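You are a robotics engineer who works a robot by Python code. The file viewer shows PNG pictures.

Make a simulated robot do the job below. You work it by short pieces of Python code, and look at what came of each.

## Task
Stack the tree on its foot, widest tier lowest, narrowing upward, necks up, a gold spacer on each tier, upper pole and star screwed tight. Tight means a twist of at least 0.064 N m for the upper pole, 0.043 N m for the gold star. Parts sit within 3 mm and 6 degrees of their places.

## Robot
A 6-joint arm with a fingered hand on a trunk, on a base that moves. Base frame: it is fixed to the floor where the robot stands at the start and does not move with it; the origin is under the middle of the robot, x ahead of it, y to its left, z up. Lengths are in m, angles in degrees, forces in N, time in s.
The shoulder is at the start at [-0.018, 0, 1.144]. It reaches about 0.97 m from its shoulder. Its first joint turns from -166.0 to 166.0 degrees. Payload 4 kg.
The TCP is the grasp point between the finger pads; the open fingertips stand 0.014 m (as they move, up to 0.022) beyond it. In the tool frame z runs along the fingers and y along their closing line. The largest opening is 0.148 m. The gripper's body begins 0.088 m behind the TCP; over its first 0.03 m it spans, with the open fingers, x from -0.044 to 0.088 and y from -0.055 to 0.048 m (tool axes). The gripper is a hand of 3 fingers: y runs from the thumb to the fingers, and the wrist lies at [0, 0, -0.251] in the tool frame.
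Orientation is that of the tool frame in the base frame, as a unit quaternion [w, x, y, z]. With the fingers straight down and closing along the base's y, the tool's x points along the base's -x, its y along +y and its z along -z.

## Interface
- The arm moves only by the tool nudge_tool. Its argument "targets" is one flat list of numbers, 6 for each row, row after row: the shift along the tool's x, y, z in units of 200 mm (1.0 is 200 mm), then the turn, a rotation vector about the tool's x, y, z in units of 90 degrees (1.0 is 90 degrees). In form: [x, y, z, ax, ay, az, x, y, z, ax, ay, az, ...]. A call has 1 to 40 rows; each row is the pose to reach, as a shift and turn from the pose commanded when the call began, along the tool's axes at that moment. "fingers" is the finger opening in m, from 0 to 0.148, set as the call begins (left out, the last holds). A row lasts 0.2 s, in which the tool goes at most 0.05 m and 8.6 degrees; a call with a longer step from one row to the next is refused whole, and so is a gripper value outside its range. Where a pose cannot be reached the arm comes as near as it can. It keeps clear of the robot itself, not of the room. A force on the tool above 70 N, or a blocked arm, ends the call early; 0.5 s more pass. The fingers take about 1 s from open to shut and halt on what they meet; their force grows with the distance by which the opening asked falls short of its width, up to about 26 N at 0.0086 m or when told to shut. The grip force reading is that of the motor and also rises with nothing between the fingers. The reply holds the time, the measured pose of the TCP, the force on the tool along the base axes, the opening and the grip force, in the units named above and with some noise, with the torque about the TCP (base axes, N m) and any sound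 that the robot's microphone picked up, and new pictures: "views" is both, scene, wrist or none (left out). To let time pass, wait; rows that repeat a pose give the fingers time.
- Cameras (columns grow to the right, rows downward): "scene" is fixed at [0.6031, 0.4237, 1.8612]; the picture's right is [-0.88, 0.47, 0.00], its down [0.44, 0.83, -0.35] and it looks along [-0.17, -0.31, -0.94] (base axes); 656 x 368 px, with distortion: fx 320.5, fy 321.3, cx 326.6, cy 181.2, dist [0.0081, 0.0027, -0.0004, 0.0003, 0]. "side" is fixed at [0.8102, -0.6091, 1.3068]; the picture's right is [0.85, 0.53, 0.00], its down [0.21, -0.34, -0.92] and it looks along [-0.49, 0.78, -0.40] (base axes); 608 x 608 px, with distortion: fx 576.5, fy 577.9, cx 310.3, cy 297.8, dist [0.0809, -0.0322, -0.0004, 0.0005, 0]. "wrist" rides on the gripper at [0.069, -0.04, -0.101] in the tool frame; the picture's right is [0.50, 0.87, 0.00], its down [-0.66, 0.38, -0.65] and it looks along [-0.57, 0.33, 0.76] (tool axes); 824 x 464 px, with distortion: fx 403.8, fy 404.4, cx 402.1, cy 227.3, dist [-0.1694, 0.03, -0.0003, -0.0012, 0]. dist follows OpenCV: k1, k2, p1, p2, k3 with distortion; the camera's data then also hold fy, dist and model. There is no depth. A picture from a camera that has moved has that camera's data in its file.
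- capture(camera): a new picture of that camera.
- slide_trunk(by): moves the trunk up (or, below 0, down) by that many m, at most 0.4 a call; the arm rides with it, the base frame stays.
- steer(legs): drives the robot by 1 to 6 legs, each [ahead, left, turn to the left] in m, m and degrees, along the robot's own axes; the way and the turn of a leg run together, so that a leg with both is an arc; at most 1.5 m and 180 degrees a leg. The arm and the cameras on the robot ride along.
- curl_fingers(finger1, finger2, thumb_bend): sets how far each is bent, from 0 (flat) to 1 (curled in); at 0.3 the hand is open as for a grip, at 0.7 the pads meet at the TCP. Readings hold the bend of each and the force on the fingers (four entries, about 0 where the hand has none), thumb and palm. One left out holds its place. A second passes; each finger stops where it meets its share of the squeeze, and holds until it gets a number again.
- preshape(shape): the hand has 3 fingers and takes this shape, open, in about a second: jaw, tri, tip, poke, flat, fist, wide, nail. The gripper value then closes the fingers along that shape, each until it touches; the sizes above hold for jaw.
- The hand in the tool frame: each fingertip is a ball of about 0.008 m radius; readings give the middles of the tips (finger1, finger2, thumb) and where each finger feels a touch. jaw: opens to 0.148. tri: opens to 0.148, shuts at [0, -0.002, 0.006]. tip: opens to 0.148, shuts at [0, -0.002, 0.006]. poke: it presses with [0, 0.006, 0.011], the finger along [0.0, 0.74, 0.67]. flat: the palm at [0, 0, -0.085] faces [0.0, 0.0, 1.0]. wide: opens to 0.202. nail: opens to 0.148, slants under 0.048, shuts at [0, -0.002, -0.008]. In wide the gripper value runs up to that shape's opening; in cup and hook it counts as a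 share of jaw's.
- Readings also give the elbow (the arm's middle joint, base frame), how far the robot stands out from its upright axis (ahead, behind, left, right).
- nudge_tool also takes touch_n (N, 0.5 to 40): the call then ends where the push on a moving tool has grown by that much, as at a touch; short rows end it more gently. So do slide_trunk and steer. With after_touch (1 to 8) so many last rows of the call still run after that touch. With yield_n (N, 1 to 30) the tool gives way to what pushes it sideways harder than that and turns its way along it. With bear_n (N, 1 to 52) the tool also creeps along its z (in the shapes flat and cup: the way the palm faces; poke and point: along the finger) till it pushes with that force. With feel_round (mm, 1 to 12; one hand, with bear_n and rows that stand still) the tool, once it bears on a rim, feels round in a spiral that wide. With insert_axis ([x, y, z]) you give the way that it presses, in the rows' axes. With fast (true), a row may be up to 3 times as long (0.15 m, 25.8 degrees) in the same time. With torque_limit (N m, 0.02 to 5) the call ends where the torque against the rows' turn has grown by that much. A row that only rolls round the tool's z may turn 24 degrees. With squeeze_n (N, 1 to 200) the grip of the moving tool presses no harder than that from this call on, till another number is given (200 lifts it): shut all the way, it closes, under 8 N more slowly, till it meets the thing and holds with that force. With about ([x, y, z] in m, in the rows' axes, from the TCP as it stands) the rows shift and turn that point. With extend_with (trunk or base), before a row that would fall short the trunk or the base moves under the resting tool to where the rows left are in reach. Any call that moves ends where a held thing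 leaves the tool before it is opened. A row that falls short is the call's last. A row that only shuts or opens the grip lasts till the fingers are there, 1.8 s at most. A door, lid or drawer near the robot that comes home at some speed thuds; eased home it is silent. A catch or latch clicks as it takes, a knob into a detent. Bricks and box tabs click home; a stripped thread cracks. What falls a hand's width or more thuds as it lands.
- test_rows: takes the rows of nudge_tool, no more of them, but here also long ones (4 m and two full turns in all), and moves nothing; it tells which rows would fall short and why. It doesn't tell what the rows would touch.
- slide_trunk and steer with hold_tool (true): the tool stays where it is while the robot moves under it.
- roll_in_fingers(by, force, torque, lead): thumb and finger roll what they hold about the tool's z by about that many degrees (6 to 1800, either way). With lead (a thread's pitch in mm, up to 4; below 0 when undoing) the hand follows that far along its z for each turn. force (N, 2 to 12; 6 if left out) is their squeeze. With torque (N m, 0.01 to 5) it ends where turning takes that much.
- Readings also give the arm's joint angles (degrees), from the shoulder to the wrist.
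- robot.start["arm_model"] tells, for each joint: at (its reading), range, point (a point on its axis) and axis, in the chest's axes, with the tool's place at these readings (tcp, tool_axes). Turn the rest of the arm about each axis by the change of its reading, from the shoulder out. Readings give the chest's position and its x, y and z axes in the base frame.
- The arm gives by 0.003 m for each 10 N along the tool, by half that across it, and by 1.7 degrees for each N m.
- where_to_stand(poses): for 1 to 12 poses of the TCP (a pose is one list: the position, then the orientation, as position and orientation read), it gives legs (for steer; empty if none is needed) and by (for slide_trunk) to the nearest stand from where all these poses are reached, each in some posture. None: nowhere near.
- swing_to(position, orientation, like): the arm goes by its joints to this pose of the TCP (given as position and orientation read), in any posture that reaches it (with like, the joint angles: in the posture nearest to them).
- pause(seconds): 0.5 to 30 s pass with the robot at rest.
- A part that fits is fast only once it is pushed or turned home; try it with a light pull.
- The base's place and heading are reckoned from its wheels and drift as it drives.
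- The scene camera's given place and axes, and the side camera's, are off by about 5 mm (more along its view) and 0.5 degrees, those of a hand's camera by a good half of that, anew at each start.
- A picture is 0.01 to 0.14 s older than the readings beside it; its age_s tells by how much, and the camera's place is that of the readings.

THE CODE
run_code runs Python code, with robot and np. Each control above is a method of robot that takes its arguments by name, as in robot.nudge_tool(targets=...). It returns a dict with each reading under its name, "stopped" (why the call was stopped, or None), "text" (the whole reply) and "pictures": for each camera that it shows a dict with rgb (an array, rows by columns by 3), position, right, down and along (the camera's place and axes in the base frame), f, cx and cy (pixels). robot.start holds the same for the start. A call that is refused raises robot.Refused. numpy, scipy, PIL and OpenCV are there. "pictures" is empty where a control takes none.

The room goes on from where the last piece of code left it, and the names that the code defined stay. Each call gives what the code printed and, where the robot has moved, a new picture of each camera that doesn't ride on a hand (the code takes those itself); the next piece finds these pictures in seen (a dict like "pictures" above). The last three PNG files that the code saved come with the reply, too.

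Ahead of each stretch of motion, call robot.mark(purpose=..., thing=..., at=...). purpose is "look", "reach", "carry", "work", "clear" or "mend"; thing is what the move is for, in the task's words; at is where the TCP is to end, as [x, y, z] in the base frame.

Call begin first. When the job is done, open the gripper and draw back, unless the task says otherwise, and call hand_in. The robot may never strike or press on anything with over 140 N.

Request:
begin()

```text
The code runs in /workdir/runs/start0.
t: 0.0
position: [0.2189, -0.19, 1.1165]
orientation: [0.0, 0.0, 1.0, 0.0]
wrist_force: [0.1, -0.7, -0.1]
ft_torque: [-0.01, 0.02, -0.02]
grip_width: 0.1478
grip_force: 0.0
shape: jaw
bend: [0.3, 0.3, 0.3]
finger forces: [0.1, 0.1, 0.0, 0.1, 0.1, 0.0]
fingertips: [[0.0715, 0.0414, 0.0062], [-0.0708, 0.0401, 0.0062], [-0.0004, -0.0822, 0.0063]]
joint angles: [42.0, -11.9, 0.0, 129.6, 5.0, 57.6, -134.6]
elbow: [-0.0079, 0.0258, 1.5193]
trunk travel left (down, up): [-0.292, 0.025]
robot x, y, heading: [-0.0017, -0.0042, -0.2]
stands out: [0.301, 0.263, 0.347, 0.281]
chest position: [-0.0479, -0.0003, 1.148]
chest axes: [[0.9938, 0.0, -0.1109], [0.0, 1.0, 0.0], [0.1109, 0.0, 0.9938]]
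at 0 s; pictures: scene, side
```

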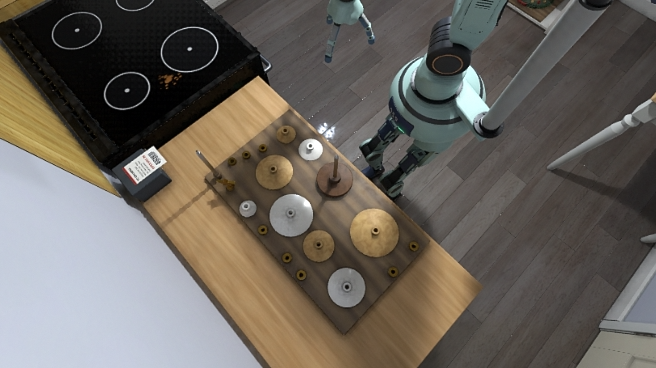

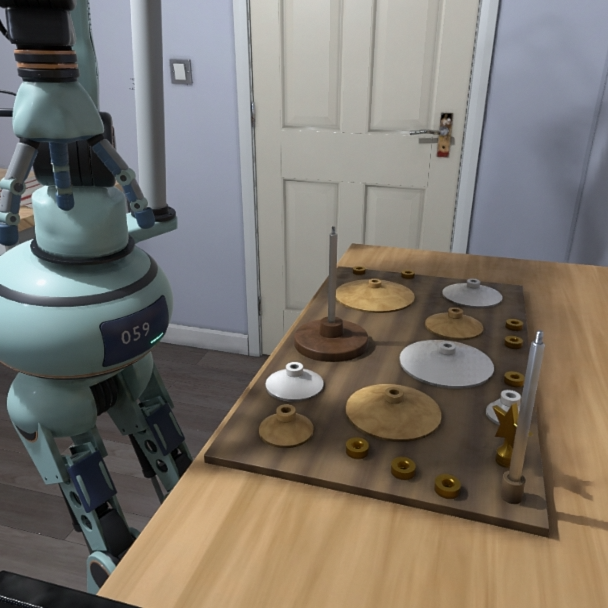

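```python
import cv2, os, json
from PIL import Image
print(os.getcwd())
for k,v in robot.start.items():
    if k!='pictures': print(k, v)
for k,p in robot.start['pictures'].items():
    print(k, {a:b for a,b in p.items() if a!='rgb'})
def show(img, name, box=None, s=4):
    if box is not None:
        img = img[box[1]:box[3], box[0]:box[2]]
    im = cv2.resize(img, None, fx=s, fy=s, interpolation=cv2.INTER_CUBIC)
    Image.fromarray(im).save(name)
P=robot.start['pictures']
show(P['scene']['rgb'],'scene.png',(180,90,450,345),5)
show(P['side']['rgb'],'side.png',(190,210,590,550),3.5)
r=robot.capture(camera='wrist')
print(r.keys())
print({a:b for a,b in r['pictures']['wrist'].items() if a!='rgb'})
show(r['pictures']['wrist']['rgb'],'wrist.png',None,1.5)
```

```text
/workdir/runs/start0
stopped None
text t: 0.0
position: [0.2189, -0.19, 1.1165]
orientation: [0.0, 0.0, 1.0, 0.0]
wrist_force: [0.1, -0.7, -0.1]
ft_torque: [-0.01, 0.02, -0.02]
grip_width: 0.1478
grip_force: 0.0
shape: jaw
bend: [0.3, 0.3, 0.3]
finger forces: [0.1, 0.1, 0.0, 0.1, 0.1, 0.0]
fingertips: [[0.0715, 0.0414, 0.0062], [-0.0708, 0.0401, 0.0062], [-0.0004, -0.0822, 0.0063]]
joint angles: [42.0, -11.9, 0.0, 129.6, 5.0, 57.6, -134.6]
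elbow: [-0.0079, 0.0258, 1.5193]
trunk travel left (down, up): [-0.292, 0.025]
robot x, y, heading: [-0.0017, -0.0042, -0.2]
stands out: [0.301, 0.263, 0.347, 0.281]
chest position: [-0.0479, -0.0003, 1.148]
chest axes: [[0.9938, 0.0, -0.1109], [0.0, 1.0, 0.0], [0.1109, 0.0, 0.9938]]
t 0.0
position [0.2189, -0.19, 1.1165]
orientation [0.0, 0.0, 1.0, 0.0]
wrist_force [0.1, -0.7, -0.1]
ft_torque [-0.01, 0.02, -0.02]
grip_width 0.1478
grip_force 0.0
shape jaw
bend [0.3, 0.3, 0.3]
finger forces [0.1, 0.1, 0.0, 0.1, 0.1, 0.0]
fingertips [[0.0715, 0.0414, 0.0062], [-0.0708, 0.0401, 0.0062], [-0.0004, -0.0822, 0.0063]]
joint angles [42.0, -11.9, 0.0, 129.6, 5.0, 57.6, -134.6]
elbow [-0.0079, 0.0258, 1.5193]
trunk travel left (down, up) [-0.292, 0.025]
robot x, y, heading [-0.0017, -0.0042, -0.2]
stands out [0.301, 0.263, 0.347, 0.281]
chest position [-0.0479, -0.0003, 1.148]
chest axes [[0.9938, 0.0, -0.1109], [0.0, 1.0, 0.0], [0.1109, 0.0, 0.9938]]
arm_model {'at': [42.03, -11.87, 0.0, 129.61, 5.04, 57.62, -134.56], 'range': [[-164.0, 164.0], [-84.0, 118.0], [0.0, 0.0], [2.0, 147.0], [-164.0, 164.0], [-115.0, 115.0], [-172.0, 172.0]], 'point': [[0.03, 0.0, -0.1675], [0.03, 0.0, 0.0], [0.0128, 0.0155, 0.1099], [0.0004, 0.0267, 0.3742], [0.0863, -0.0507, 0.3564], [0.2408, -0.19, 0.247], [0.2485, -0.19, 0.1774]], 'axis': [[0.0, 0.0, -1.0], [0.6695, 0.7428, 0.0], [0.0, 0.0, 0.0], [0.6695, 0.7428, 0.0], [0.6575, -0.5925, -0.4654], [0.6973, 0.7126, 0.0778], [0.1109, -0.0001, -0.9938]], 'slides': [False, False, False, False, False, False, False], 'tcp': [0.2686, -0.19, -0.0021], 'tool_axes': [[-0.9938, -0.0001, -0.1109], [-0.0001, 1.0, -0.0001], [0.1109, -0.0001, -0.9938]]}
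scene {'position': array([0.6031, 0.4237, 1.8612]), 'right': array([-0.8817,  0.4718,  0.    ]), 'down': array([ 0.442 ,  0.826 , -0.3499]), 'along': array([-0.1651, -0.3085, -0.9368]), 'f': 320.5, 'cx': 326.6, 'cy': 181.2, 'fy': 321.3, 'dist': array([ 0.0081,  0.0027, -0.0004,  0.0003,  0.    ]), 'model': 'radial', 'age_s': 0.101}
wrist {'position': array([ 0.1491, -0.2278,  1.2175]), 'right': array([-4.997e-01,  8.662e-01, -3.000e-04]), 'down': array([0.6556, 0.3783, 0.6535]), 'along': array([ 0.5663,  0.3263, -0.7569]), 'f': 403.8, 'cx': 402.1, 'cy': 227.3, 'fy': 404.4, 'dist': array([-0.1694,  0.03  , -0.0003, -0.0012,  0.    ]), 'model': 'radial', 'age_s': 0.042}
side {'position': array([ 0.8102, -0.6091,  1.3068]), 'right': array([0.8478, 0.5303, 0.    ]), 'down': array([ 0.2124, -0.3395, -0.9163]), 'along': array([-0.4859,  0.7769, -0.4004]), 'f': 576.5, 'cx': 310.3, 'cy': 297.8, 'fy': 577.9, 'dist': array([ 0.0809, -0.0322, -0.0004,  0.0005,  0.    ]), 'model': 'radial', 'age_s': 0.081}
dict_keys(['stopped', 'text', 'taken', 'pictures'])
{'position': array([ 0.1491, -0.2278,  1.2175]), 'right': array([-4.997e-01,  8.662e-01, -3.000e-04]), 'down': array([0.6556, 0.3783, 0.6535]), 'along': array([ 0.5663,  0.3263, -0.7569]), 'f': 403.8, 'cx': 402.1, 'cy': 227.3, 'fy': 404.4, 'dist': array([-0.1694,  0.03  , -0.0003, -0.0012,  0.    ]), 'model': 'radial', 'age_s': 0.042}
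at 0 s; pictures: scene.png, side.png, wrist.png
```

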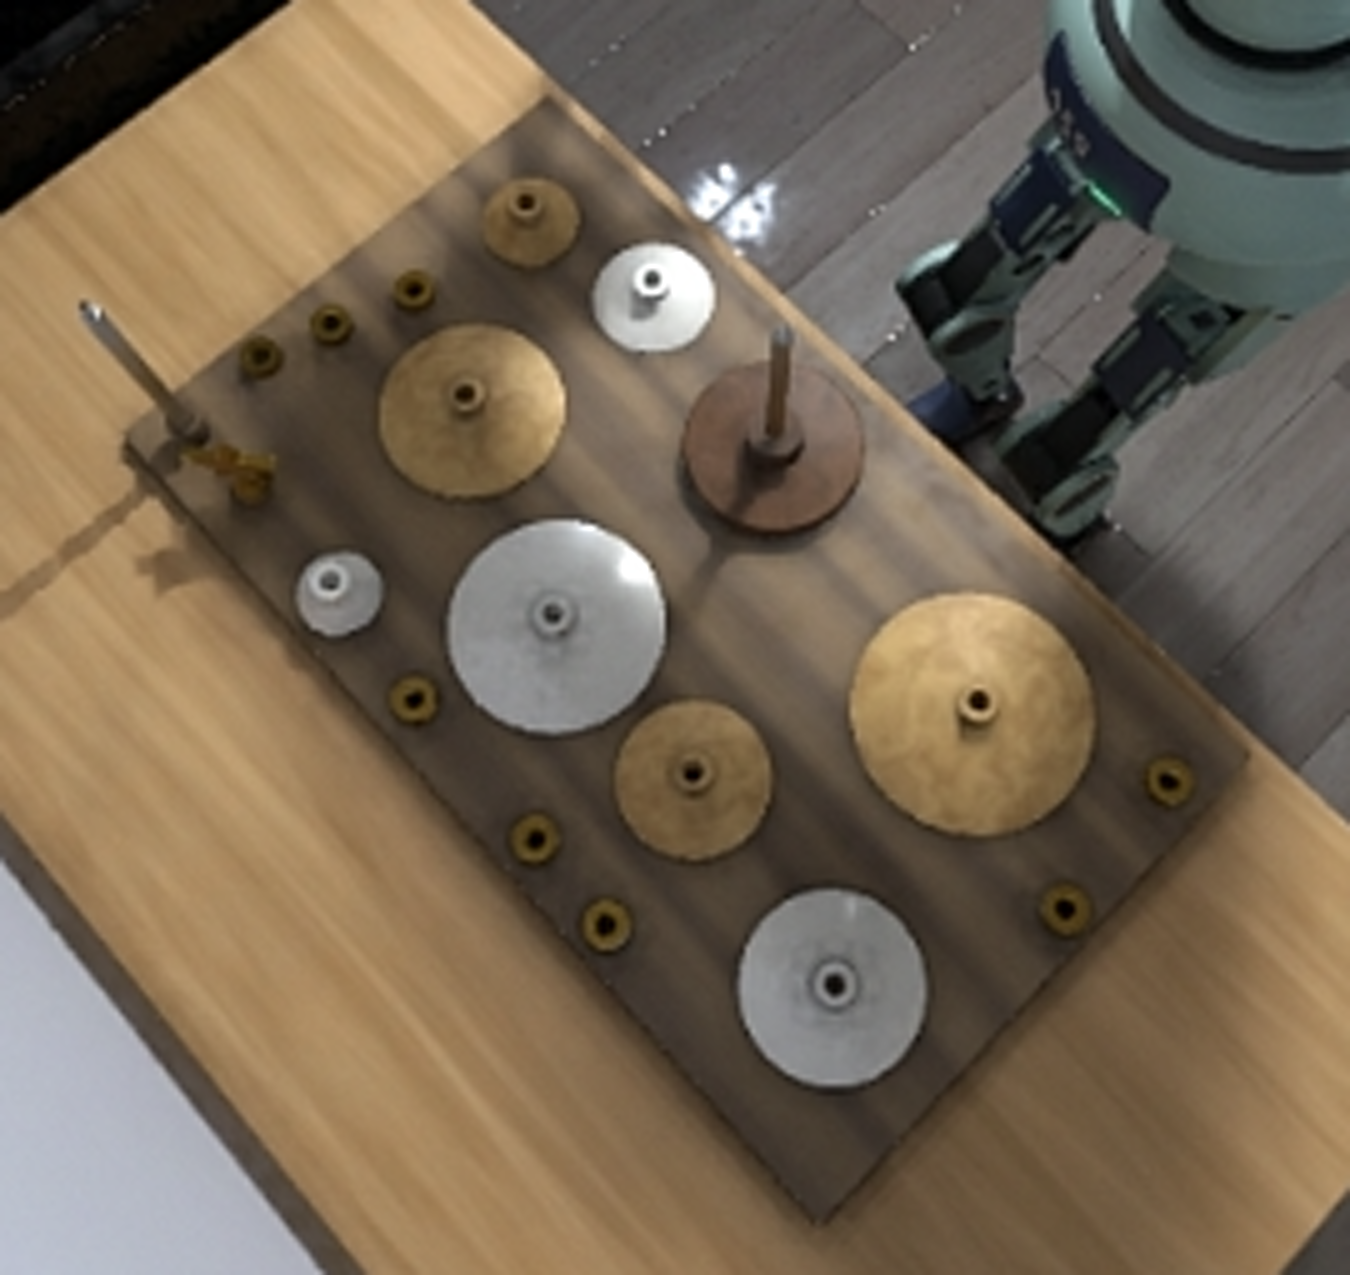

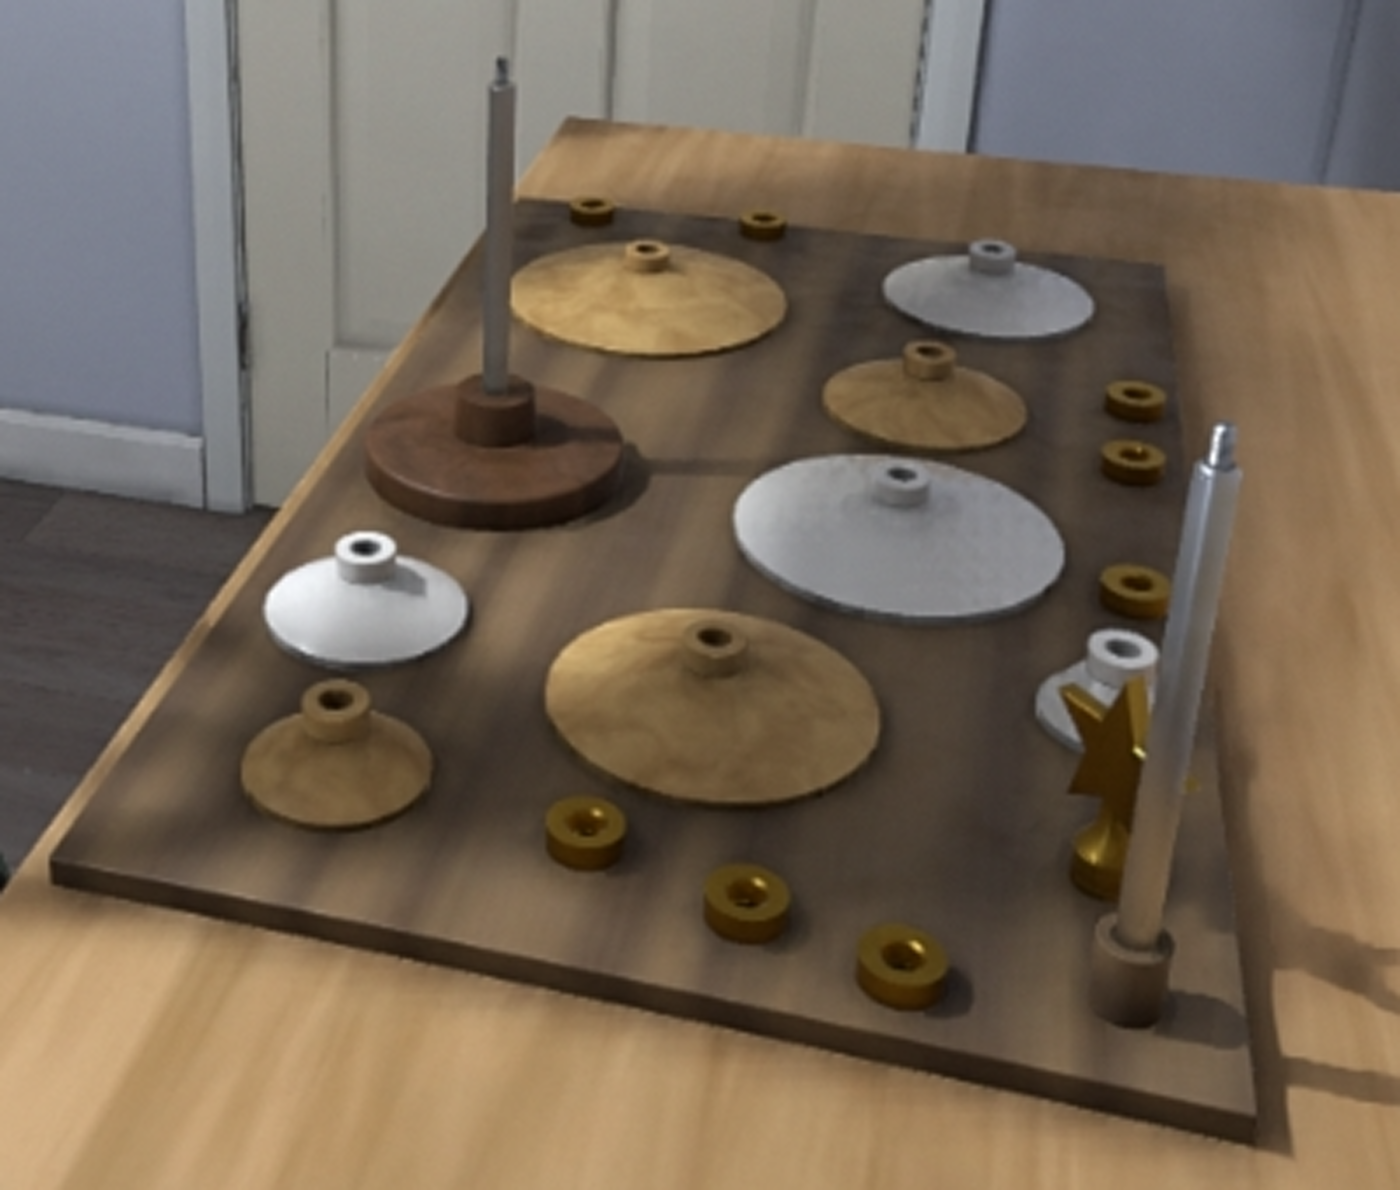

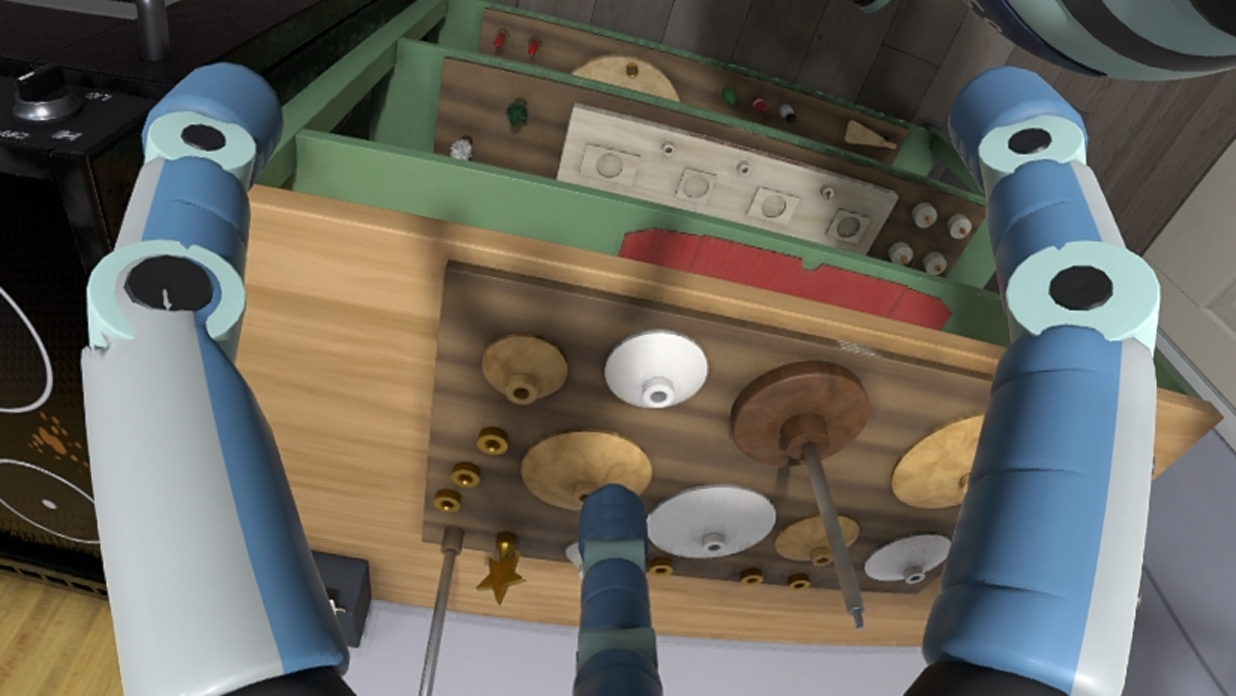

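```python
from scipy.spatial.transform import Rotation as Rot, Slerp
from scipy.optimize import least_squares
def grab(cam,n=6):
    ims=[];ps=[]
    for i in range(n):
        p=robot.capture(camera=cam)['pictures'][cam]; ims.append(p['rgb'].astype(np.float32)); ps.append(p)
    p=dict(ps[-1]); p['rgb']=np.clip(np.mean(ims,0),0,255).astype(np.uint8); p['rgbf']=np.mean(ims,0)
    for k in ('position','right','down','along'): p[k]=np.mean([q[k] for q in ps],0)
    return p
def camR(p):
    R=np.array([p['right'],p['down'],p['along']]); U,_,Vt=np.linalg.svd(R); return U@Vt
def proj(p,X):
    X=np.atleast_2d(np.array(X,float)); c=(X-p['position'])@camR(p).T
    x=c[:,0]/c[:,2]; y=c[:,1]/c[:,2]; k1,k2,p1,p2,k3=p['dist']; r2=x*x+y*y
    f=1+k1*r2+k2*r2*r2+k3*r2**3
    xd=x*f+2*p1*x*y+p2*(r2+2*x*x); yd=y*f+p1*(r2+2*y*y)+2*p2*x*y
    return np.stack([p['f']*xd+p['cx'],p['fy']*yd+p['cy']],1)
def ray(p,uv):
    K=np.array([[p['f'],0,p['cx']],[0,p['fy'],p['cy']],[0,0,1]])
    n=cv2.undistortPointsIter(np.array(uv,float).reshape(-1,1,2),K,np.array(p['dist'],float),None,None,(3,100,1e-10)).reshape(-1,2)
    d=np.c_[n,np.ones(len(n))]@camR(p); d/=np.linalg.norm(d,axis=1)[:,None]
    return d if np.ndim(uv)>1 else d[0]
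def onz(p,uv,z):
    d=np.atleast_2d(ray(p,uv)); t=(z-p['position'][2])/d[:,2]; X=p['position']+d*t[:,None]
    return X if np.ndim(uv)>1 else X[0]
def tri(obs):
    A=np.zeros((3,3));b=np.zeros(3)
    for p,uv in obs:
        d=ray(p,uv); M=np.eye(3)-np.outer(d,d); A+=M;b+=M@p['position']
    X=np.linalg.solve(A,b)
    return X,[np.round(proj(p,X)[0]-uv,1) for p,uv in obs]
S0=grab('scene',10); D0=grab('side',10); W0=grab('wrist',10)
np.set_printoptions(precision=4,suppress=True,linewidth=160)
def showg(img,name,box,s,step=10,gain=1.0):
    x0,y0,x1,y1=box
    im=cv2.resize(np.clip(img[y0:y1,x0:x1].astype(np.float32)*gain,0,255).astype(np.uint8),None,fx=s,fy=s,interpolation=cv2.INTER_CUBIC)
    im=np.ascontiguousarray(im)
    for x in range((x0//step+1)*step,x1,step):
        X=int(round((x-x0+0.5)*s-0.5)); cv2.line(im,(X,0),(X,8),(255,255,0),1); cv2.putText(im,str(x),(X-12,20),0,0.4,(255,255,0),1)
    for y in range((y0//step+1)*step,y1,step):
        Y=int(round((y-y0+0.5)*s-0.5)); cv2.line(im,(0,Y),(8,Y),(255,255,0),1); cv2.putText(im,str(y),(10,Y+4),0,0.4,(255,255,0),1)
    if name: Image.fromarray(im).save(name)
    return im
showg(S0['rgb'],'a.png',(185,100,445,340),5,20,1.2)
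showg(D0['rgb'],'b.png',(240,215,560,535),4,20,1.2)
showg(W0['rgb'],'c.png',(270,160,660,464),3.5,20,1.2)
```

```text
at 0 s; pictures: a.png, b.png, c.png
```

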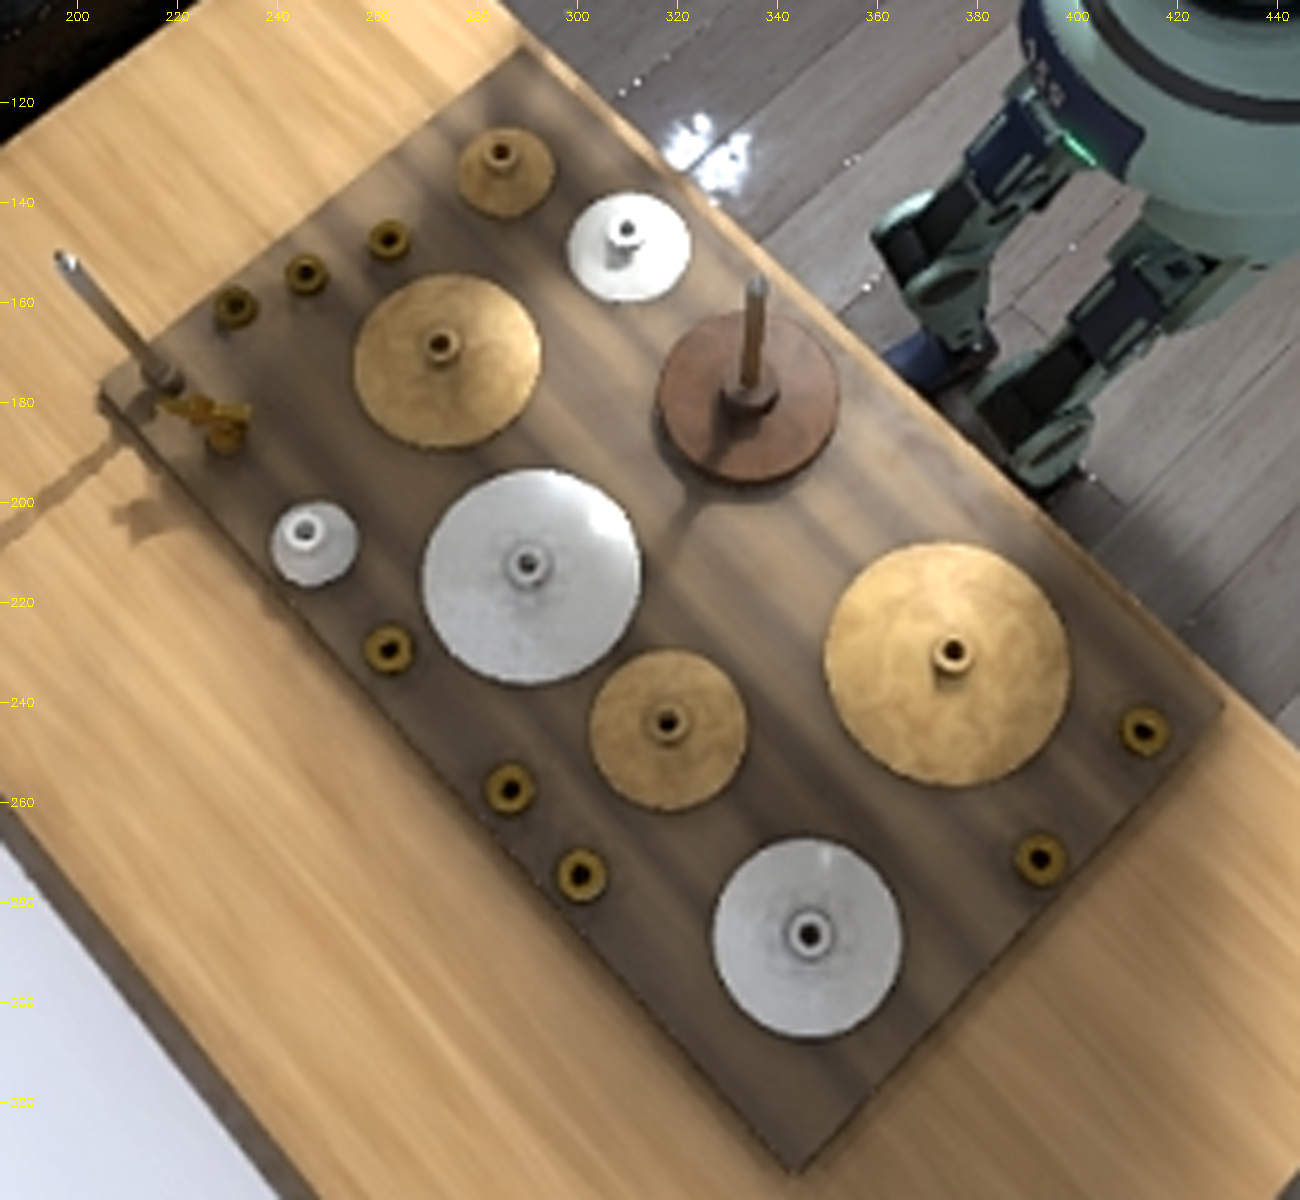

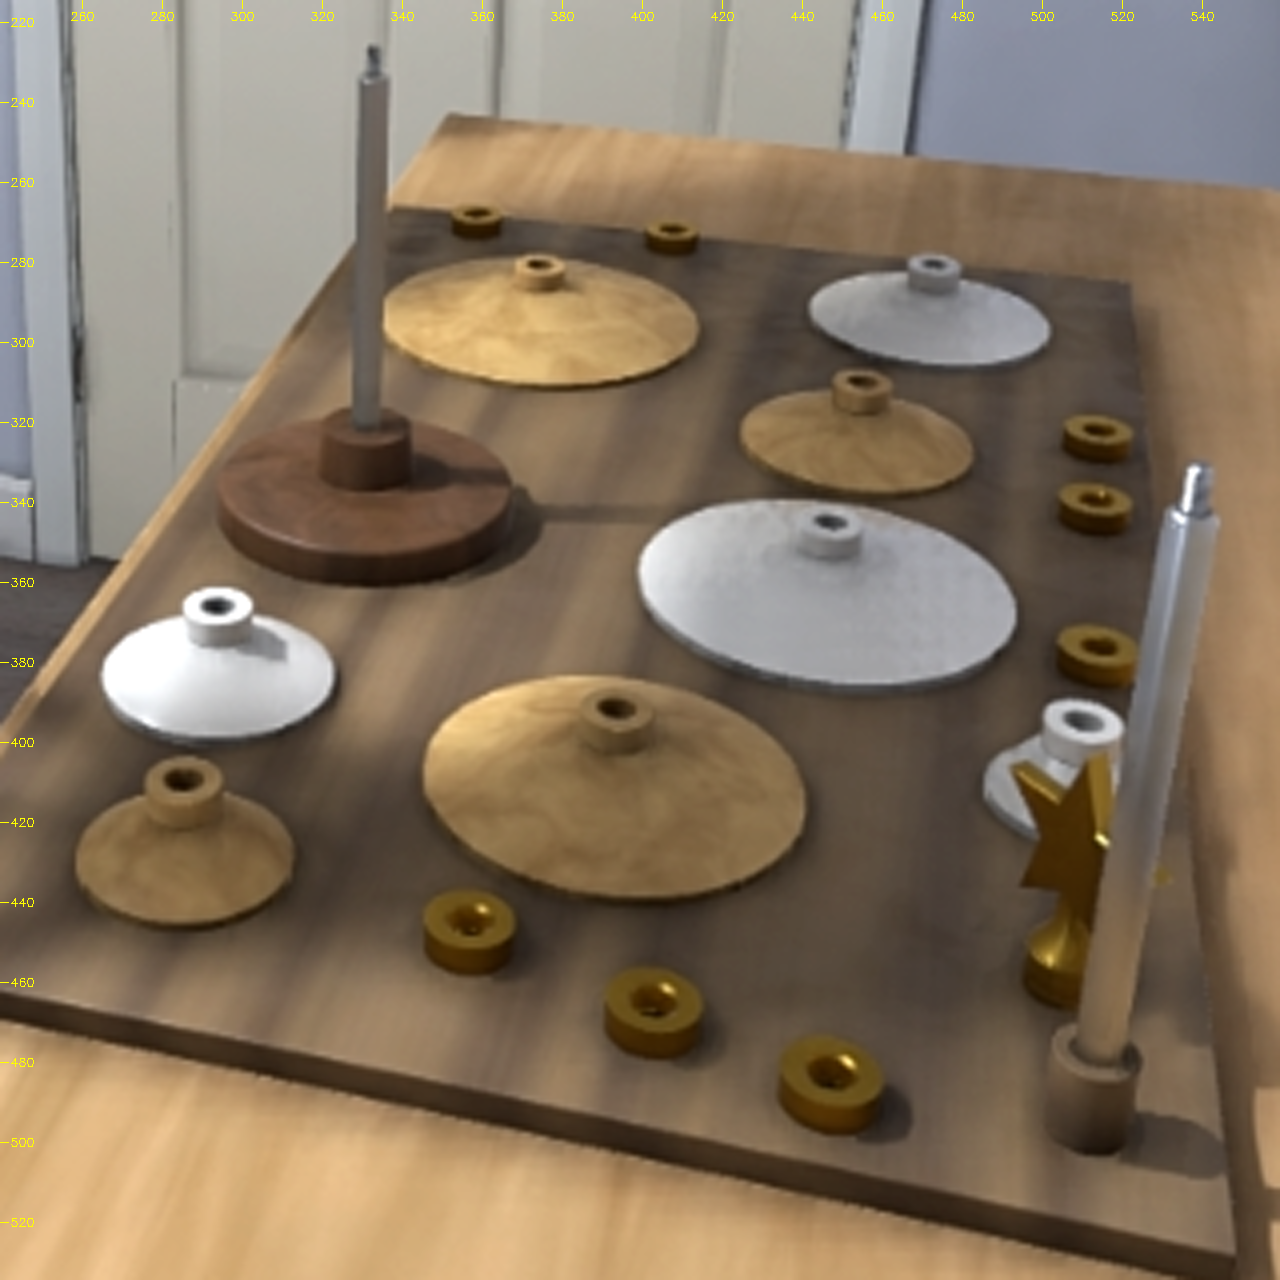

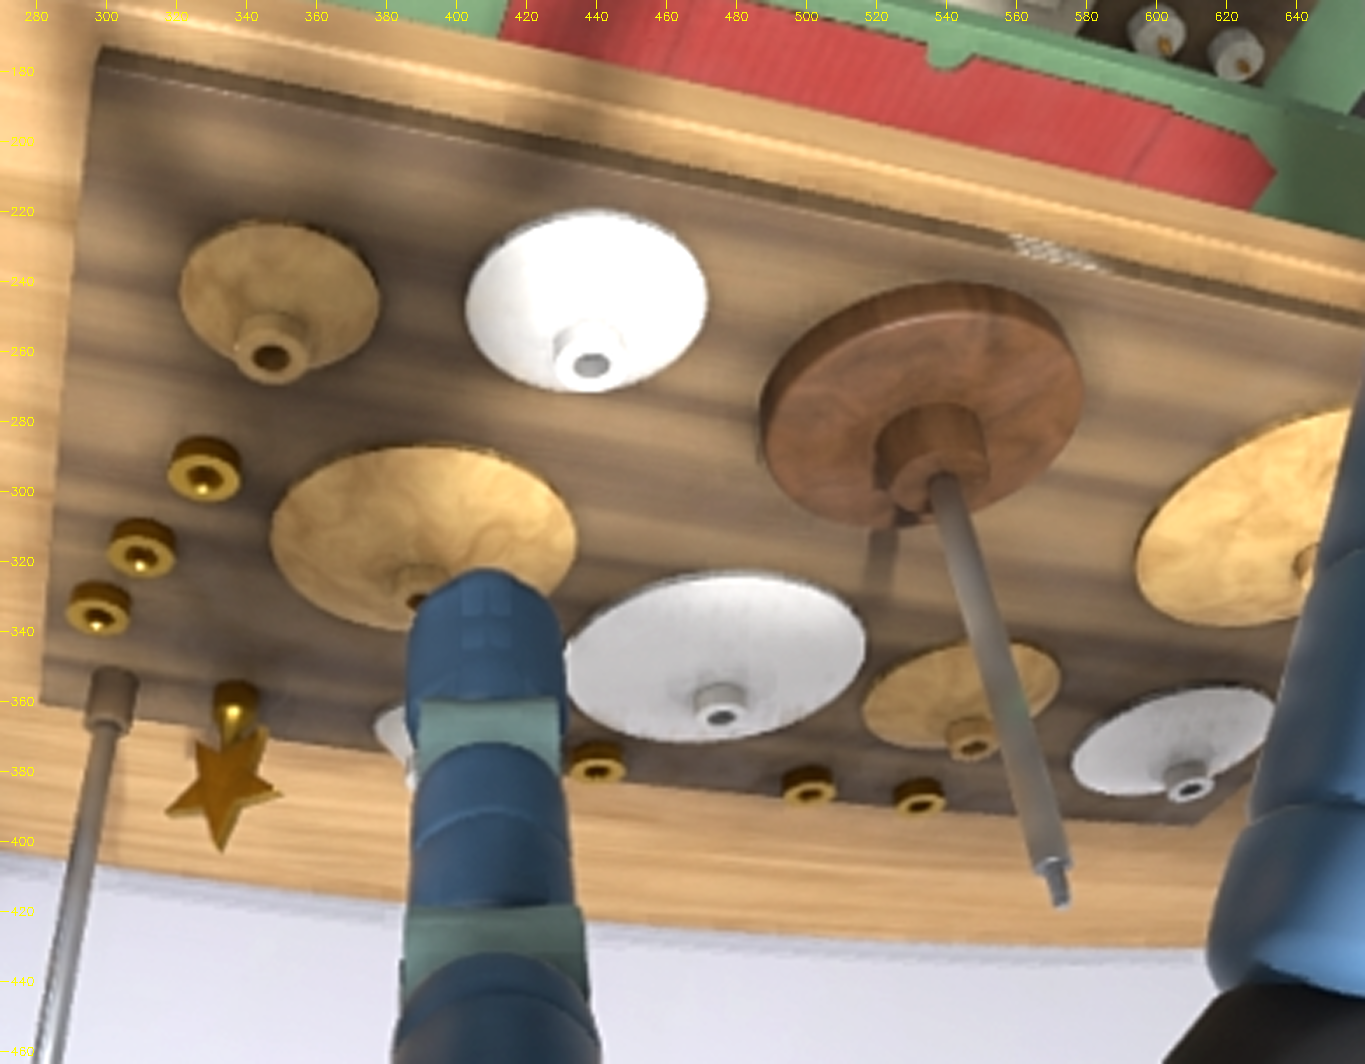

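```python
def z2p(XY,x0,y0,s): return np.array([x0+(XY[0]+.5)/s-.5, y0+(XY[1]+.5)/s-.5])
fs=lambda *a: z2p(a,185,100,5); fd=lambda *a: z2p(a,240,215,4); fw=lambda *a: z2p(a,270,160,3.5)
obs={
'T1':dict(s=fs(954,652),d=fd(539,264)),
'T2':dict(s=fs(527,564),d=fd(830,522),w=fw(721,717)),
'T3':dict(s=fs(440,344),d=fd(617,708)),
'T4':dict(s=fs(809,935),d=fd(934,264),w=fw(1190,789)),
'T5':dict(s=fs(668,722),d=fd(862,381),w=fw(973,747)),
'T6':dict(s=fs(626,229),d=fd(217,605),w=fw(591,365)),
'T7':dict(s=fs(501,152),d=fd(183,779),w=fw(271,357)),
'T8':dict(s=fs(304,530),d=fd(1083,720)),
'Sa':dict(s=fs(389,239),d=fd(469,916),w=fw(204,479)),
'Sb':dict(s=fs(306,273),d=fd(654,996),w=fw(141,556)),
'Sc':dict(s=fs(235,305),d=fd(831,1068),w=fw(98,616)),
'Sd':dict(s=fs(388,649),d=fd(1099,646),w=fw(597,770)),
'Se':dict(s=fs(510,789),d=fd(1095,500),w=fw(810,792)),
'Sf':dict(s=fs(581,875),d=fd(1098,430),w=fw(920,802)),
'Sg':dict(s=fs(1040,859),d=fd(672,230)),
'Sh':dict(s=fs(1143,732),d=fd(477,214)),
'ltip':dict(s=fs(757,280),d=fd(374,46),w=fw(1061,904)),
'utip':dict(s=fs(61,255),d=fd(1199,467)),
'c1':dict(s=fs(524,47),d=z2p((52,860),190,210,3.5),w=fw(97,66)),
'c2':dict(s=fs(100,388),d=fd(1236,1258),w=fw(41,704)),
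'c3':dict(s=fs(795,1174),d=fd(1131,283),w=fw(1196,825)),
}
C0=dict(s=S0,d=D0,w=W0)
pts={}
for k,o in obs.items():
    X,res=tri([(C0[c],uv) for c,uv in o.items()]); pts[k]=X
    X2,_=tri([(C0[c],uv) for c,uv in o.items() if c!='w'])
    print(k,X,X2,res)
```

```text
T1 [0.3763 0.3152 0.8988] [0.3763 0.3152 0.8988] [array([ 0.2, -0.3]), array([0.6, 0.2])]
T2 [0.5785 0.1464 0.8965] [0.5805 0.1434 0.898 ] [array([1.4, 0.4]), array([ 0.1, -0.1]), array([-2.7,  0.8])]
T3 [ 0.5666 -0.0155  0.899 ] [ 0.5666 -0.0155  0.899 ] [array([ 0.2, -0.2]), array([0.7, 0.2])]
T4 [0.5308 0.4182 0.8963] [0.5333 0.4155 0.898 ] [array([1.6, 0.1]), array([-0.1,  0.2]), array([-2.4,  0.9])]
T5 [0.5466 0.273  0.8964] [0.5486 0.2706 0.8979] [array([1.3, 0.2]), array([-0. ,  0.1]), array([-2.2,  0.8])]
T6 [ 0.4197 -0.0288  0.8978] [ 0.4227 -0.0317  0.9002] [array([1.3, 0.5]), array([-0.4,  0.1]), array([-3.8,  1.7])]
T7 [ 0.4687 -0.1208  0.8975] [ 0.4712 -0.1236  0.9001] [array([1.2, 0.6]), array([-0. ,  0.2]), array([-3.7,  1.5])]
T8 [0.6934 0.0584 0.8985] [0.6934 0.0584 0.8985] [array([ 0.4, -0.3]), array([1.2, 0.2])]
Sa [ 0.5621 -0.1082  0.8768] [ 0.564  -0.1111  0.8793] [array([1.2, 0.6]), array([0.4, 0.1]), array([-3.1,  1.1])]
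Sb [ 0.622  -0.1112  0.8764] [ 0.6237 -0.1143  0.8791] [array([1.3, 0.6]), array([0.5, 0.2]), array([-2.9,  1.1])]
Sc [ 0.6733 -0.1119  0.8762] [ 0.6747 -0.115   0.8789] [array([1.3, 0.7]), array([0.7, 0.1]), array([-2.8,  1. ])]
Sd [0.6779 0.1485 0.8748] [0.6796 0.1453 0.8765] [array([1.4, 0.4]), array([ 0.3, -0.2]), array([-2.5,  0.7])]
Se [0.6477 0.2609 0.8743] [0.6498 0.2577 0.8759] [array([1.5, 0.4]), array([-0. , -0.1]), array([-2.6,  0.8])]
Sf [0.6322 0.3255 0.8738] [0.6344 0.3225 0.876 ] [array([1.5, 0.4]), array([-0.3,  0.3]), array([-2.3,  1. ])]
Sg [0.3905 0.4426 0.8772] [0.3905 0.4426 0.8772] [array([ 0.2, -0.3]), array([0.5, 0.1])]
Sh [0.2953 0.4089 0.8777] [0.2953 0.4089 0.8777] [array([ 0.3, -0.3]), array([0.6, 0.2])]
ltip [0.4009 0.1087 1.0611] [0.4034 0.1063 1.0621] [array([1.4, 0.2]), array([-0.1,  0.3]), array([-3.6,  1.5])]
utip [ 0.7347 -0.0875  1.0621] [ 0.7347 -0.0875  1.0621] [array([ 0.2, -0.1]), array([0.8, 0.1])]
c1 [ 0.413  -0.2087  0.8652] [ 0.4157 -0.2111  0.8682] [array([1. , 0.7]), array([-0.3,  0.1]), array([-3.9,  1.6])]
c2 [ 0.7766 -0.1063  0.864 ] [ 0.7772 -0.1089  0.8647] [array([1. , 0.3]), array([ 2.1, -0.9]), array([-1.9, -0.1])]
c3 [0.5982 0.5257 0.8642] [0.6008 0.5225 0.8657] [array([1.6, 0.3]), array([-0.4, -0. ]), array([-2.5,  0.6])]
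at 0 s; pictures: none, as the robot has not moved
```

```python
def q2R(q): return Rot.from_quat([q[1],q[2],q[3],q[0]])
def R2q(R): 
    x,y,z,w=R.as_quat(); return [float(w),float(x),float(y),float(z)]
Rdown=q2R([0,0,1,0])
def Ryaw(deg): return Rot.from_euler('z',deg,degrees=True)*Rdown
# tier diameters from scene image extremes (left/right at mid height)
ext={'T1':((825,665),(1071,665)),'T2':((423,578),(641,575)),'T3':((354,366),(541,355)),'T4':((713,938),(902,938)),'T5':((590,732),(748,730)),'T6':((568,249),(691,245)),'T7':((458,175),(555,170)),'T8':((273,546),(358,541)),'foot':((657,400),(840,395))}
for k,(a,b) in ext.items():
    z=0.868 if k!='foot' else 0.882
    A=onz(S0,fs(*a),z);B=onz(S0,fs(*b),z); print(k,np.linalg.norm(A-B),(A+B)/2)
def width(p,a,b,X):
    d=np.linalg.norm(X-p['position']); return d*np.arccos(ray(p,a)@ray(p,b))
print('neck',width(D0,fd(145,779),fd(222,779),pts['T7']),width(D0,fd(183,605),fd(252,605),pts['T6']))
print('hole',width(D0,fd(162,779),fd(204,779),pts['T7']))
print('spacer',width(D0,fd(604,1005),fd(703,1005),pts['Sb']),'hole',width(D0,fd(629,996),fd(679,996),pts['Sb']))
print('upole',width(D0,fd(1163,530),fd(1215,536),pts['utip']),'stud',width(D0,fd(1183,485),fd(1213,488),pts['utip']))
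print('lpole',width(D0,fd(359,100),fd(388,100),pts['ltip']))
def zon(p,uv,xy):
    d=ray(p,uv); t=(np.array(xy[:2])-p['position'][:2])@d[:2]/(d[:2]@d[:2]); return (p['position']+t*d)
L=np.array([0.4034,0.1063]);U=np.array([0.7347,-0.0875])
for n,uv in [('ltip',(374,46)),('lshoulder',(373,77)),('hubtop',(366,424)),('hubbase',(366,473))]: print(n,zon(D0,fd(*uv),L))
for n,uv in [('utip',(1199,467)),('ush',(1191,514)),('holdertop',(1098,1050)),('holderbase',(1089,1124))]: print(n,zon(D0,fd(*uv),U))
print('star', tri([(S0,fs(226,434)),(D0,fd(1062,975)),(W0,fw(236,700))]), tri([(D0,fd(1105,838)),(W0,fw(221,851)),(S0,fs(197,405))]))
for k in ['T1','T2','T3','T4','T5','T6','T7','T8','Sa','Sb','Sc','Sd','Se','Sf','Sg','Sh']:
    r=robot.where_to_stand(poses=[[float(v) for v in pts[k]]+[0,0,1,0]]); print(k,r['text'])
print(robot.where_to_stand(poses=[[0.7347,-0.0875,1.04,0,0,1,0],[0.7347,-0.0875,1.09,0,0,1,0]])['text'])
```

```text
T1 0.15343733835881251 [0.3777 0.3173 0.868 ]
T2 0.1387086754933571 [0.5819 0.1439 0.868 ]
T3 0.12484576559860501 [ 0.5669 -0.016   0.868 ]
T4 0.11123524500264542 [0.5343 0.4166 0.868 ]
T5 0.09721310543401816 [0.5502 0.2713 0.868 ]
T6 0.08452996424727423 [ 0.4213 -0.0333  0.868 ]
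T7 0.06779963101540008 [ 0.4708 -0.1252  0.868 ]
T8 0.05427534950750139 [0.6948 0.0589 0.868 ]
foot 0.11972783503524988 [0.4049 0.1067 0.882 ]
neck 0.023586358827649912 0.024029368539949157
hole 0.012865992809264594
spacer 0.02725539105811609 hole 0.01378090096863237
upole 0.011013578968750777 stud 0.006339554378623701
lpole 0.01075552332409788
ltip [0.4027 0.1059 1.0625]
lshoulder [0.4025 0.1058 1.0507]
hubtop [0.4021 0.1056 0.9081]
hubbase [0.4024 0.1057 0.8864]
utip [ 0.7341 -0.0876  1.0621]
ush [ 0.7341 -0.0876  1.0498]
holdertop [ 0.7335 -0.0877  0.8931]
holderbase [ 0.7342 -0.0876  0.8692]
star (array([ 0.7135, -0.0314,  0.8706]), [array([1.5, 0.8]), array([ 0.9, -0.7]), array([-3.2,  0.6])]) (array([ 0.7192, -0.0309,  0.9319]), [array([  2.6, -10. ]), array([-4.4, -6.5]), array([0.2, 0.9])])
T1 legs: []
by: 0.0
T2 legs: [[0.075, -0.075, 0.0]]
by: 0.0
T3 legs: []
by: 0.0
T4 legs: [[0.0, 0.15, 0.0]]
by: 0.0
T5 legs: [[0.0, 0.15, 0.0]]
by: 0.0
T6 legs: []
by: 0.0
T7 legs: []
by: 0.0
T8 legs: [[0.075, -0.075, 0.0]]
by: 0.0
Sa legs: []
by: 0.0
Sb legs: [[0.075, -0.075, 0.0]]
by: 0.0
Sc legs: [[0.075, -0.075, 0.0]]
by: 0.0
Sd legs: [[0.075, -0.075, 0.0]]
by: 0.0
Se legs: [[0.075, -0.075, 0.0]]
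by: 0.0
Sf legs: [[0.0, 0.15, 0.0]]
by: 0.0
Sg legs: [[0.0, 0.075, 0.0]]
by: 0.0
Sh legs: []
by: 0.0
legs: None
by: None
at 0 s; pictures: scene, side
```

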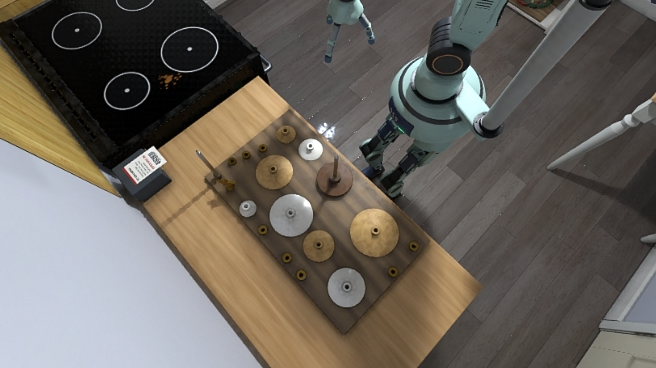

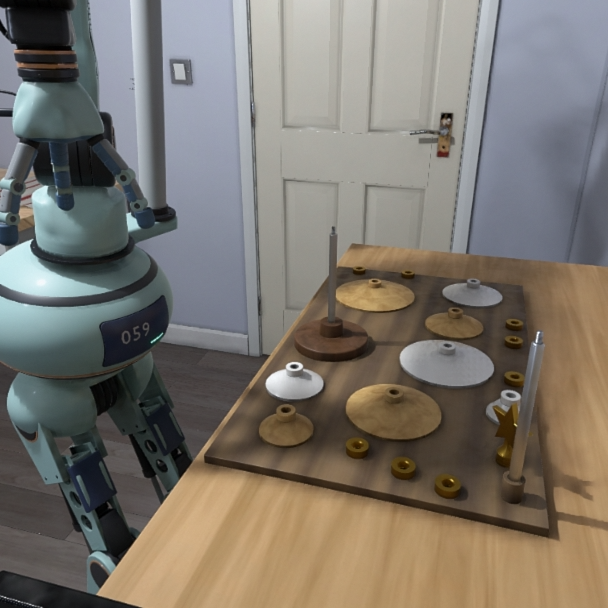

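```python
cmdp=np.array(robot.start['position']); cmdR=q2R(robot.start['orientation'])
def rel(p,R,p0=None,R0=None):
    p0=cmdp if p0 is None else p0; R0=cmdR if R0 is None else R0
    return list(R0.inv().apply(np.array(p)-p0)/0.2)+list((R0.inv()*R).as_rotvec()/(np.pi/2))
pts['star']=np.array([0.715,-0.032,0.93]); pts['up']=np.array([0.7347,-0.0875,1.04]); pts['up2']=np.array([0.7347,-0.0875,1.08])
for k in ['T1','T2','T4','T5','T8','Sc','Sd','Se','Sf','Sg','star','up','up2']:
    r=robot.test_rows(targets=[float(v) for v in rel(pts[k],Rdown)]); print(k,pts[k],{a:b for a,b in r.items() if a not in('pictures','stopped')})
```

```text
T1 [0.3763 0.3152 0.8988] {'text': 'every row is in reach\nfingertips at the last pose, as now bent (base frame): [[0.305, 0.356, 0.892], [0.447, 0.356, 0.892], [0.376, 0.233, 0.892]]', 'every row is in reach': '', 'fingertips at the last pose, as now bent (base frame)': [[0.305, 0.356, 0.892], [0.447, 0.356, 0.892], [0.376, 0.233, 0.892]]}
T2 [0.5785 0.1464 0.8965] {'text': 'every row is in reach\nfingertips at the last pose, as now bent (base frame): [[0.507, 0.187, 0.89], [0.649, 0.187, 0.89], [0.578, 0.064, 0.89]]', 'every row is in reach': '', 'fingertips at the last pose, as now bent (base frame)': [[0.507, 0.187, 0.89], [0.649, 0.187, 0.89], [0.578, 0.064, 0.89]]}
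T4 [0.5308 0.4182 0.8963] {'text': 'every row is in reach\nfingertips at the last pose, as now bent (base frame): [[0.46, 0.459, 0.89], [0.602, 0.459, 0.89], [0.531, 0.336, 0.89]]', 'every row is in reach': '', 'fingertips at the last pose, as now bent (base frame)': [[0.46, 0.459, 0.89], [0.602, 0.459, 0.89], [0.531, 0.336, 0.89]]}
T5 [0.5466 0.273  0.8964] {'text': 'every row is in reach\nfingertips at the last pose, as now bent (base frame): [[0.475, 0.314, 0.89], [0.617, 0.314, 0.89], [0.546, 0.191, 0.89]]', 'every row is in reach': '', 'fingertips at the last pose, as now bent (base frame)': [[0.475, 0.314, 0.89], [0.617, 0.314, 0.89], [0.546, 0.191, 0.89]]}
T8 [0.6934 0.0584 0.8985] {'text': 'every row is in reach\nfingertips at the last pose, as now bent (base frame): [[0.622, 0.099, 0.892], [0.764, 0.099, 0.892], [0.693, -0.024, 0.892]]', 'every row is in reach': '', 'fingertips at the last pose, as now bent (base frame)': [[0.622, 0.099, 0.892], [0.764, 0.099, 0.892], [0.693, -0.024, 0.892]]}
Sc [ 0.6733 -0.1119  0.8762] {'text': 'every row is in reach\nfingertips at the last pose, as now bent (base frame): [[0.602, -0.071, 0.87], [0.744, -0.071, 0.87], [0.673, -0.194, 0.87]]', 'every row is in reach': '', 'fingertips at the last pose, as now bent (base frame)': [[0.602, -0.071, 0.87], [0.744, -0.071, 0.87], [0.673, -0.194, 0.87]]}
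Sd [0.6779 0.1485 0.8748] {'text': 'every row is in reach\nfingertips at the last pose, as now bent (base frame): [[0.607, 0.19, 0.868], [0.749, 0.19, 0.868], [0.678, 0.067, 0.868]]', 'every row is in reach': '', 'fingertips at the last pose, as now bent (base frame)': [[0.607, 0.19, 0.868], [0.749, 0.19, 0.868], [0.678, 0.067, 0.868]]}
Se [0.6477 0.2609 0.8743] {'text': 'every row is in reach\nfingertips at the last pose, as now bent (base frame): [[0.576, 0.302, 0.868], [0.718, 0.302, 0.868], [0.647, 0.179, 0.868]]', 'every row is in reach': '', 'fingertips at the last pose, as now bent (base frame)': [[0.576, 0.302, 0.868], [0.718, 0.302, 0.868], [0.647, 0.179, 0.868]]}
Sf [0.6322 0.3255 0.8738] {'text': 'every row is in reach\nfingertips at the last pose, as now bent (base frame): [[0.561, 0.367, 0.867], [0.703, 0.367, 0.867], [0.632, 0.244, 0.867]]', 'every row is in reach': '', 'fingertips at the last pose, as now bent (base frame)': [[0.561, 0.367, 0.867], [0.703, 0.367, 0.867], [0.632, 0.244, 0.867]]}
Sg [0.3905 0.4426 0.8772] {'text': 'every row is in reach\nfingertips at the last pose, as now bent (base frame): [[0.319, 0.484, 0.87], [0.461, 0.484, 0.87], [0.39, 0.361, 0.87]]', 'every row is in reach': '', 'fingertips at the last pose, as now bent (base frame)': [[0.319, 0.484, 0.87], [0.461, 0.484, 0.87], [0.39, 0.361, 0.87]]}
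star [ 0.715 -0.032  0.93 ] {'text': 'would fall short: row 1 (row 1: the arm is stretched; short by 0.012 m and 0.0 degrees; no clear posture reaches the last pose from here; it does with the base 0.1 m ahead and 0.0 to the left; it does with the tool turned by [0.0, -15.0, 0.0] degrees about the base axes; with extend_with the robot looks for a place from which the rows are in reach)\nfingertips at the last pose, as now bent (base frame): [[0.644, 0.009, 0.923], [0.786, 0.009, 0.923], [0.715, -0.114, 0.923]]', 'would fall short': 'row 1 (row 1: the arm is stretched; short by 0.012 m and 0.0 degrees; no clear posture reaches the last pose from here; it does with the base 0.1 m ahead and 0.0 to the left; it does with the tool turned by [0.0, -15.0, 0.0] degrees about the base axes; with extend_with the robot looks for a place from which the rows are in reach)', 'fingertips at the last pose, as now bent (base frame)': [[0.644, 0.009, 0.923], [0.786, 0.009, 0.923], [0.715, -0.114, 0.923]]}
up [ 0.7347 -0.0875  1.04  ] {'text': 'would fall short: row 1 (row 1: the arm is stretched; short by 0.053 m and 0.0 degrees; no clear posture reaches the last pose from here; it does with the base 0.2 m ahead and 0.0 to the left; it does with the tool turned by [0.0, -30.0, 0.0] degrees about the base axes; with extend_with the robot looks for a place from which the rows are in reach)\nfingertips at the last pose, as now bent (base frame): [[0.663, -0.046, 1.033], [0.805, -0.046, 1.033], [0.734, -0.169, 1.033]]', 'would fall short': 'row 1 (row 1: the arm is stretched; short by 0.053 m and 0.0 degrees; no clear posture reaches the last pose from here; it does with the base 0.2 m ahead and 0.0 to the left; it does with the tool turned by [0.0, -30.0, 0.0] degrees about the base axes; with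 extend_with the robot looks for a place from which the rows are in reach)', 'fingertips at the last pose, as now bent (base frame)': [[0.663, -0.046, 1.033], [0.805, -0.046, 1.033], [0.734, -0.169, 1.033]]}
up2 [ 0.7347 -0.0875  1.08  ] {'text': 'would fall short: row 1 (row 1: the arm is stretched; short by 0.064 m and 0.0 degrees; no clear posture reaches the last pose from here; it does with the base 0.2 m ahead and 0.0 to the left; it does with the tool turned by [0.0, -30.0, 0.0] degrees about the base axes; with extend_with the robot looks for a place from which the rows are in reach)\nfingertips at the last pose, as now bent (base frame): [[0.663, -0.046, 1.073], [0.805, -0.046, 1.073], [0.734, -0.169, 1.073]]', 'would fall short': 'row 1 (row 1: the arm is stretched; short by 0.064 m and 0.0 degrees; no clear posture reaches the last pose from here; it does with the base 0.2 m ahead and 0.0 to the left; it does with the tool turned by [0.0, -30.0, 0.0] degrees about the base axes; with extend_with the robot looks for a place from which the rows are in reach)', 'fingertips at the last pose, as now bent (base frame)': [[0.663, -0.046, 1.073], [0.805, -0.046, 1.073], [0.734, -0.169, 1.073]]}
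at 0 s; pictures: scene, side
```

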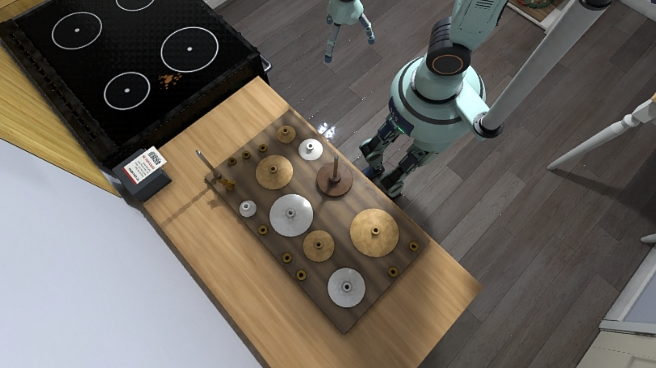

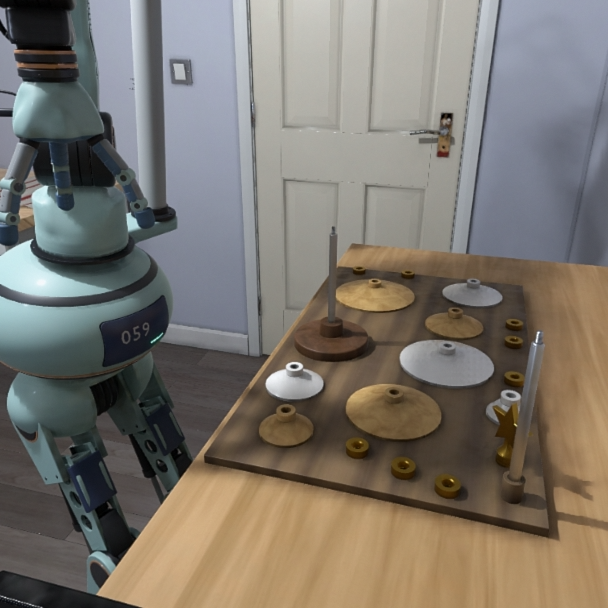

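```python
showg(S0['rgb'],'a.png',(230,0,560,300),4,20,1.4)
showg(D0['rgb'],'b.png',(0,150,320,608),2.8,20,1.5)
showg(W0['rgb'],'c.png',(150,0,824,300),2,20,1.5)
for uv in [(256,77),(480,285),(141,207)]: print(onz(S0,np.array(uv,float),0.858))
```

```text
[ 0.464  -0.4044  0.858 ]
[0.1793 0.5984 0.858 ]
[ 0.9979 -0.1115  0.858 ]
at 0 s; pictures: a.png, b.png, c.png
```

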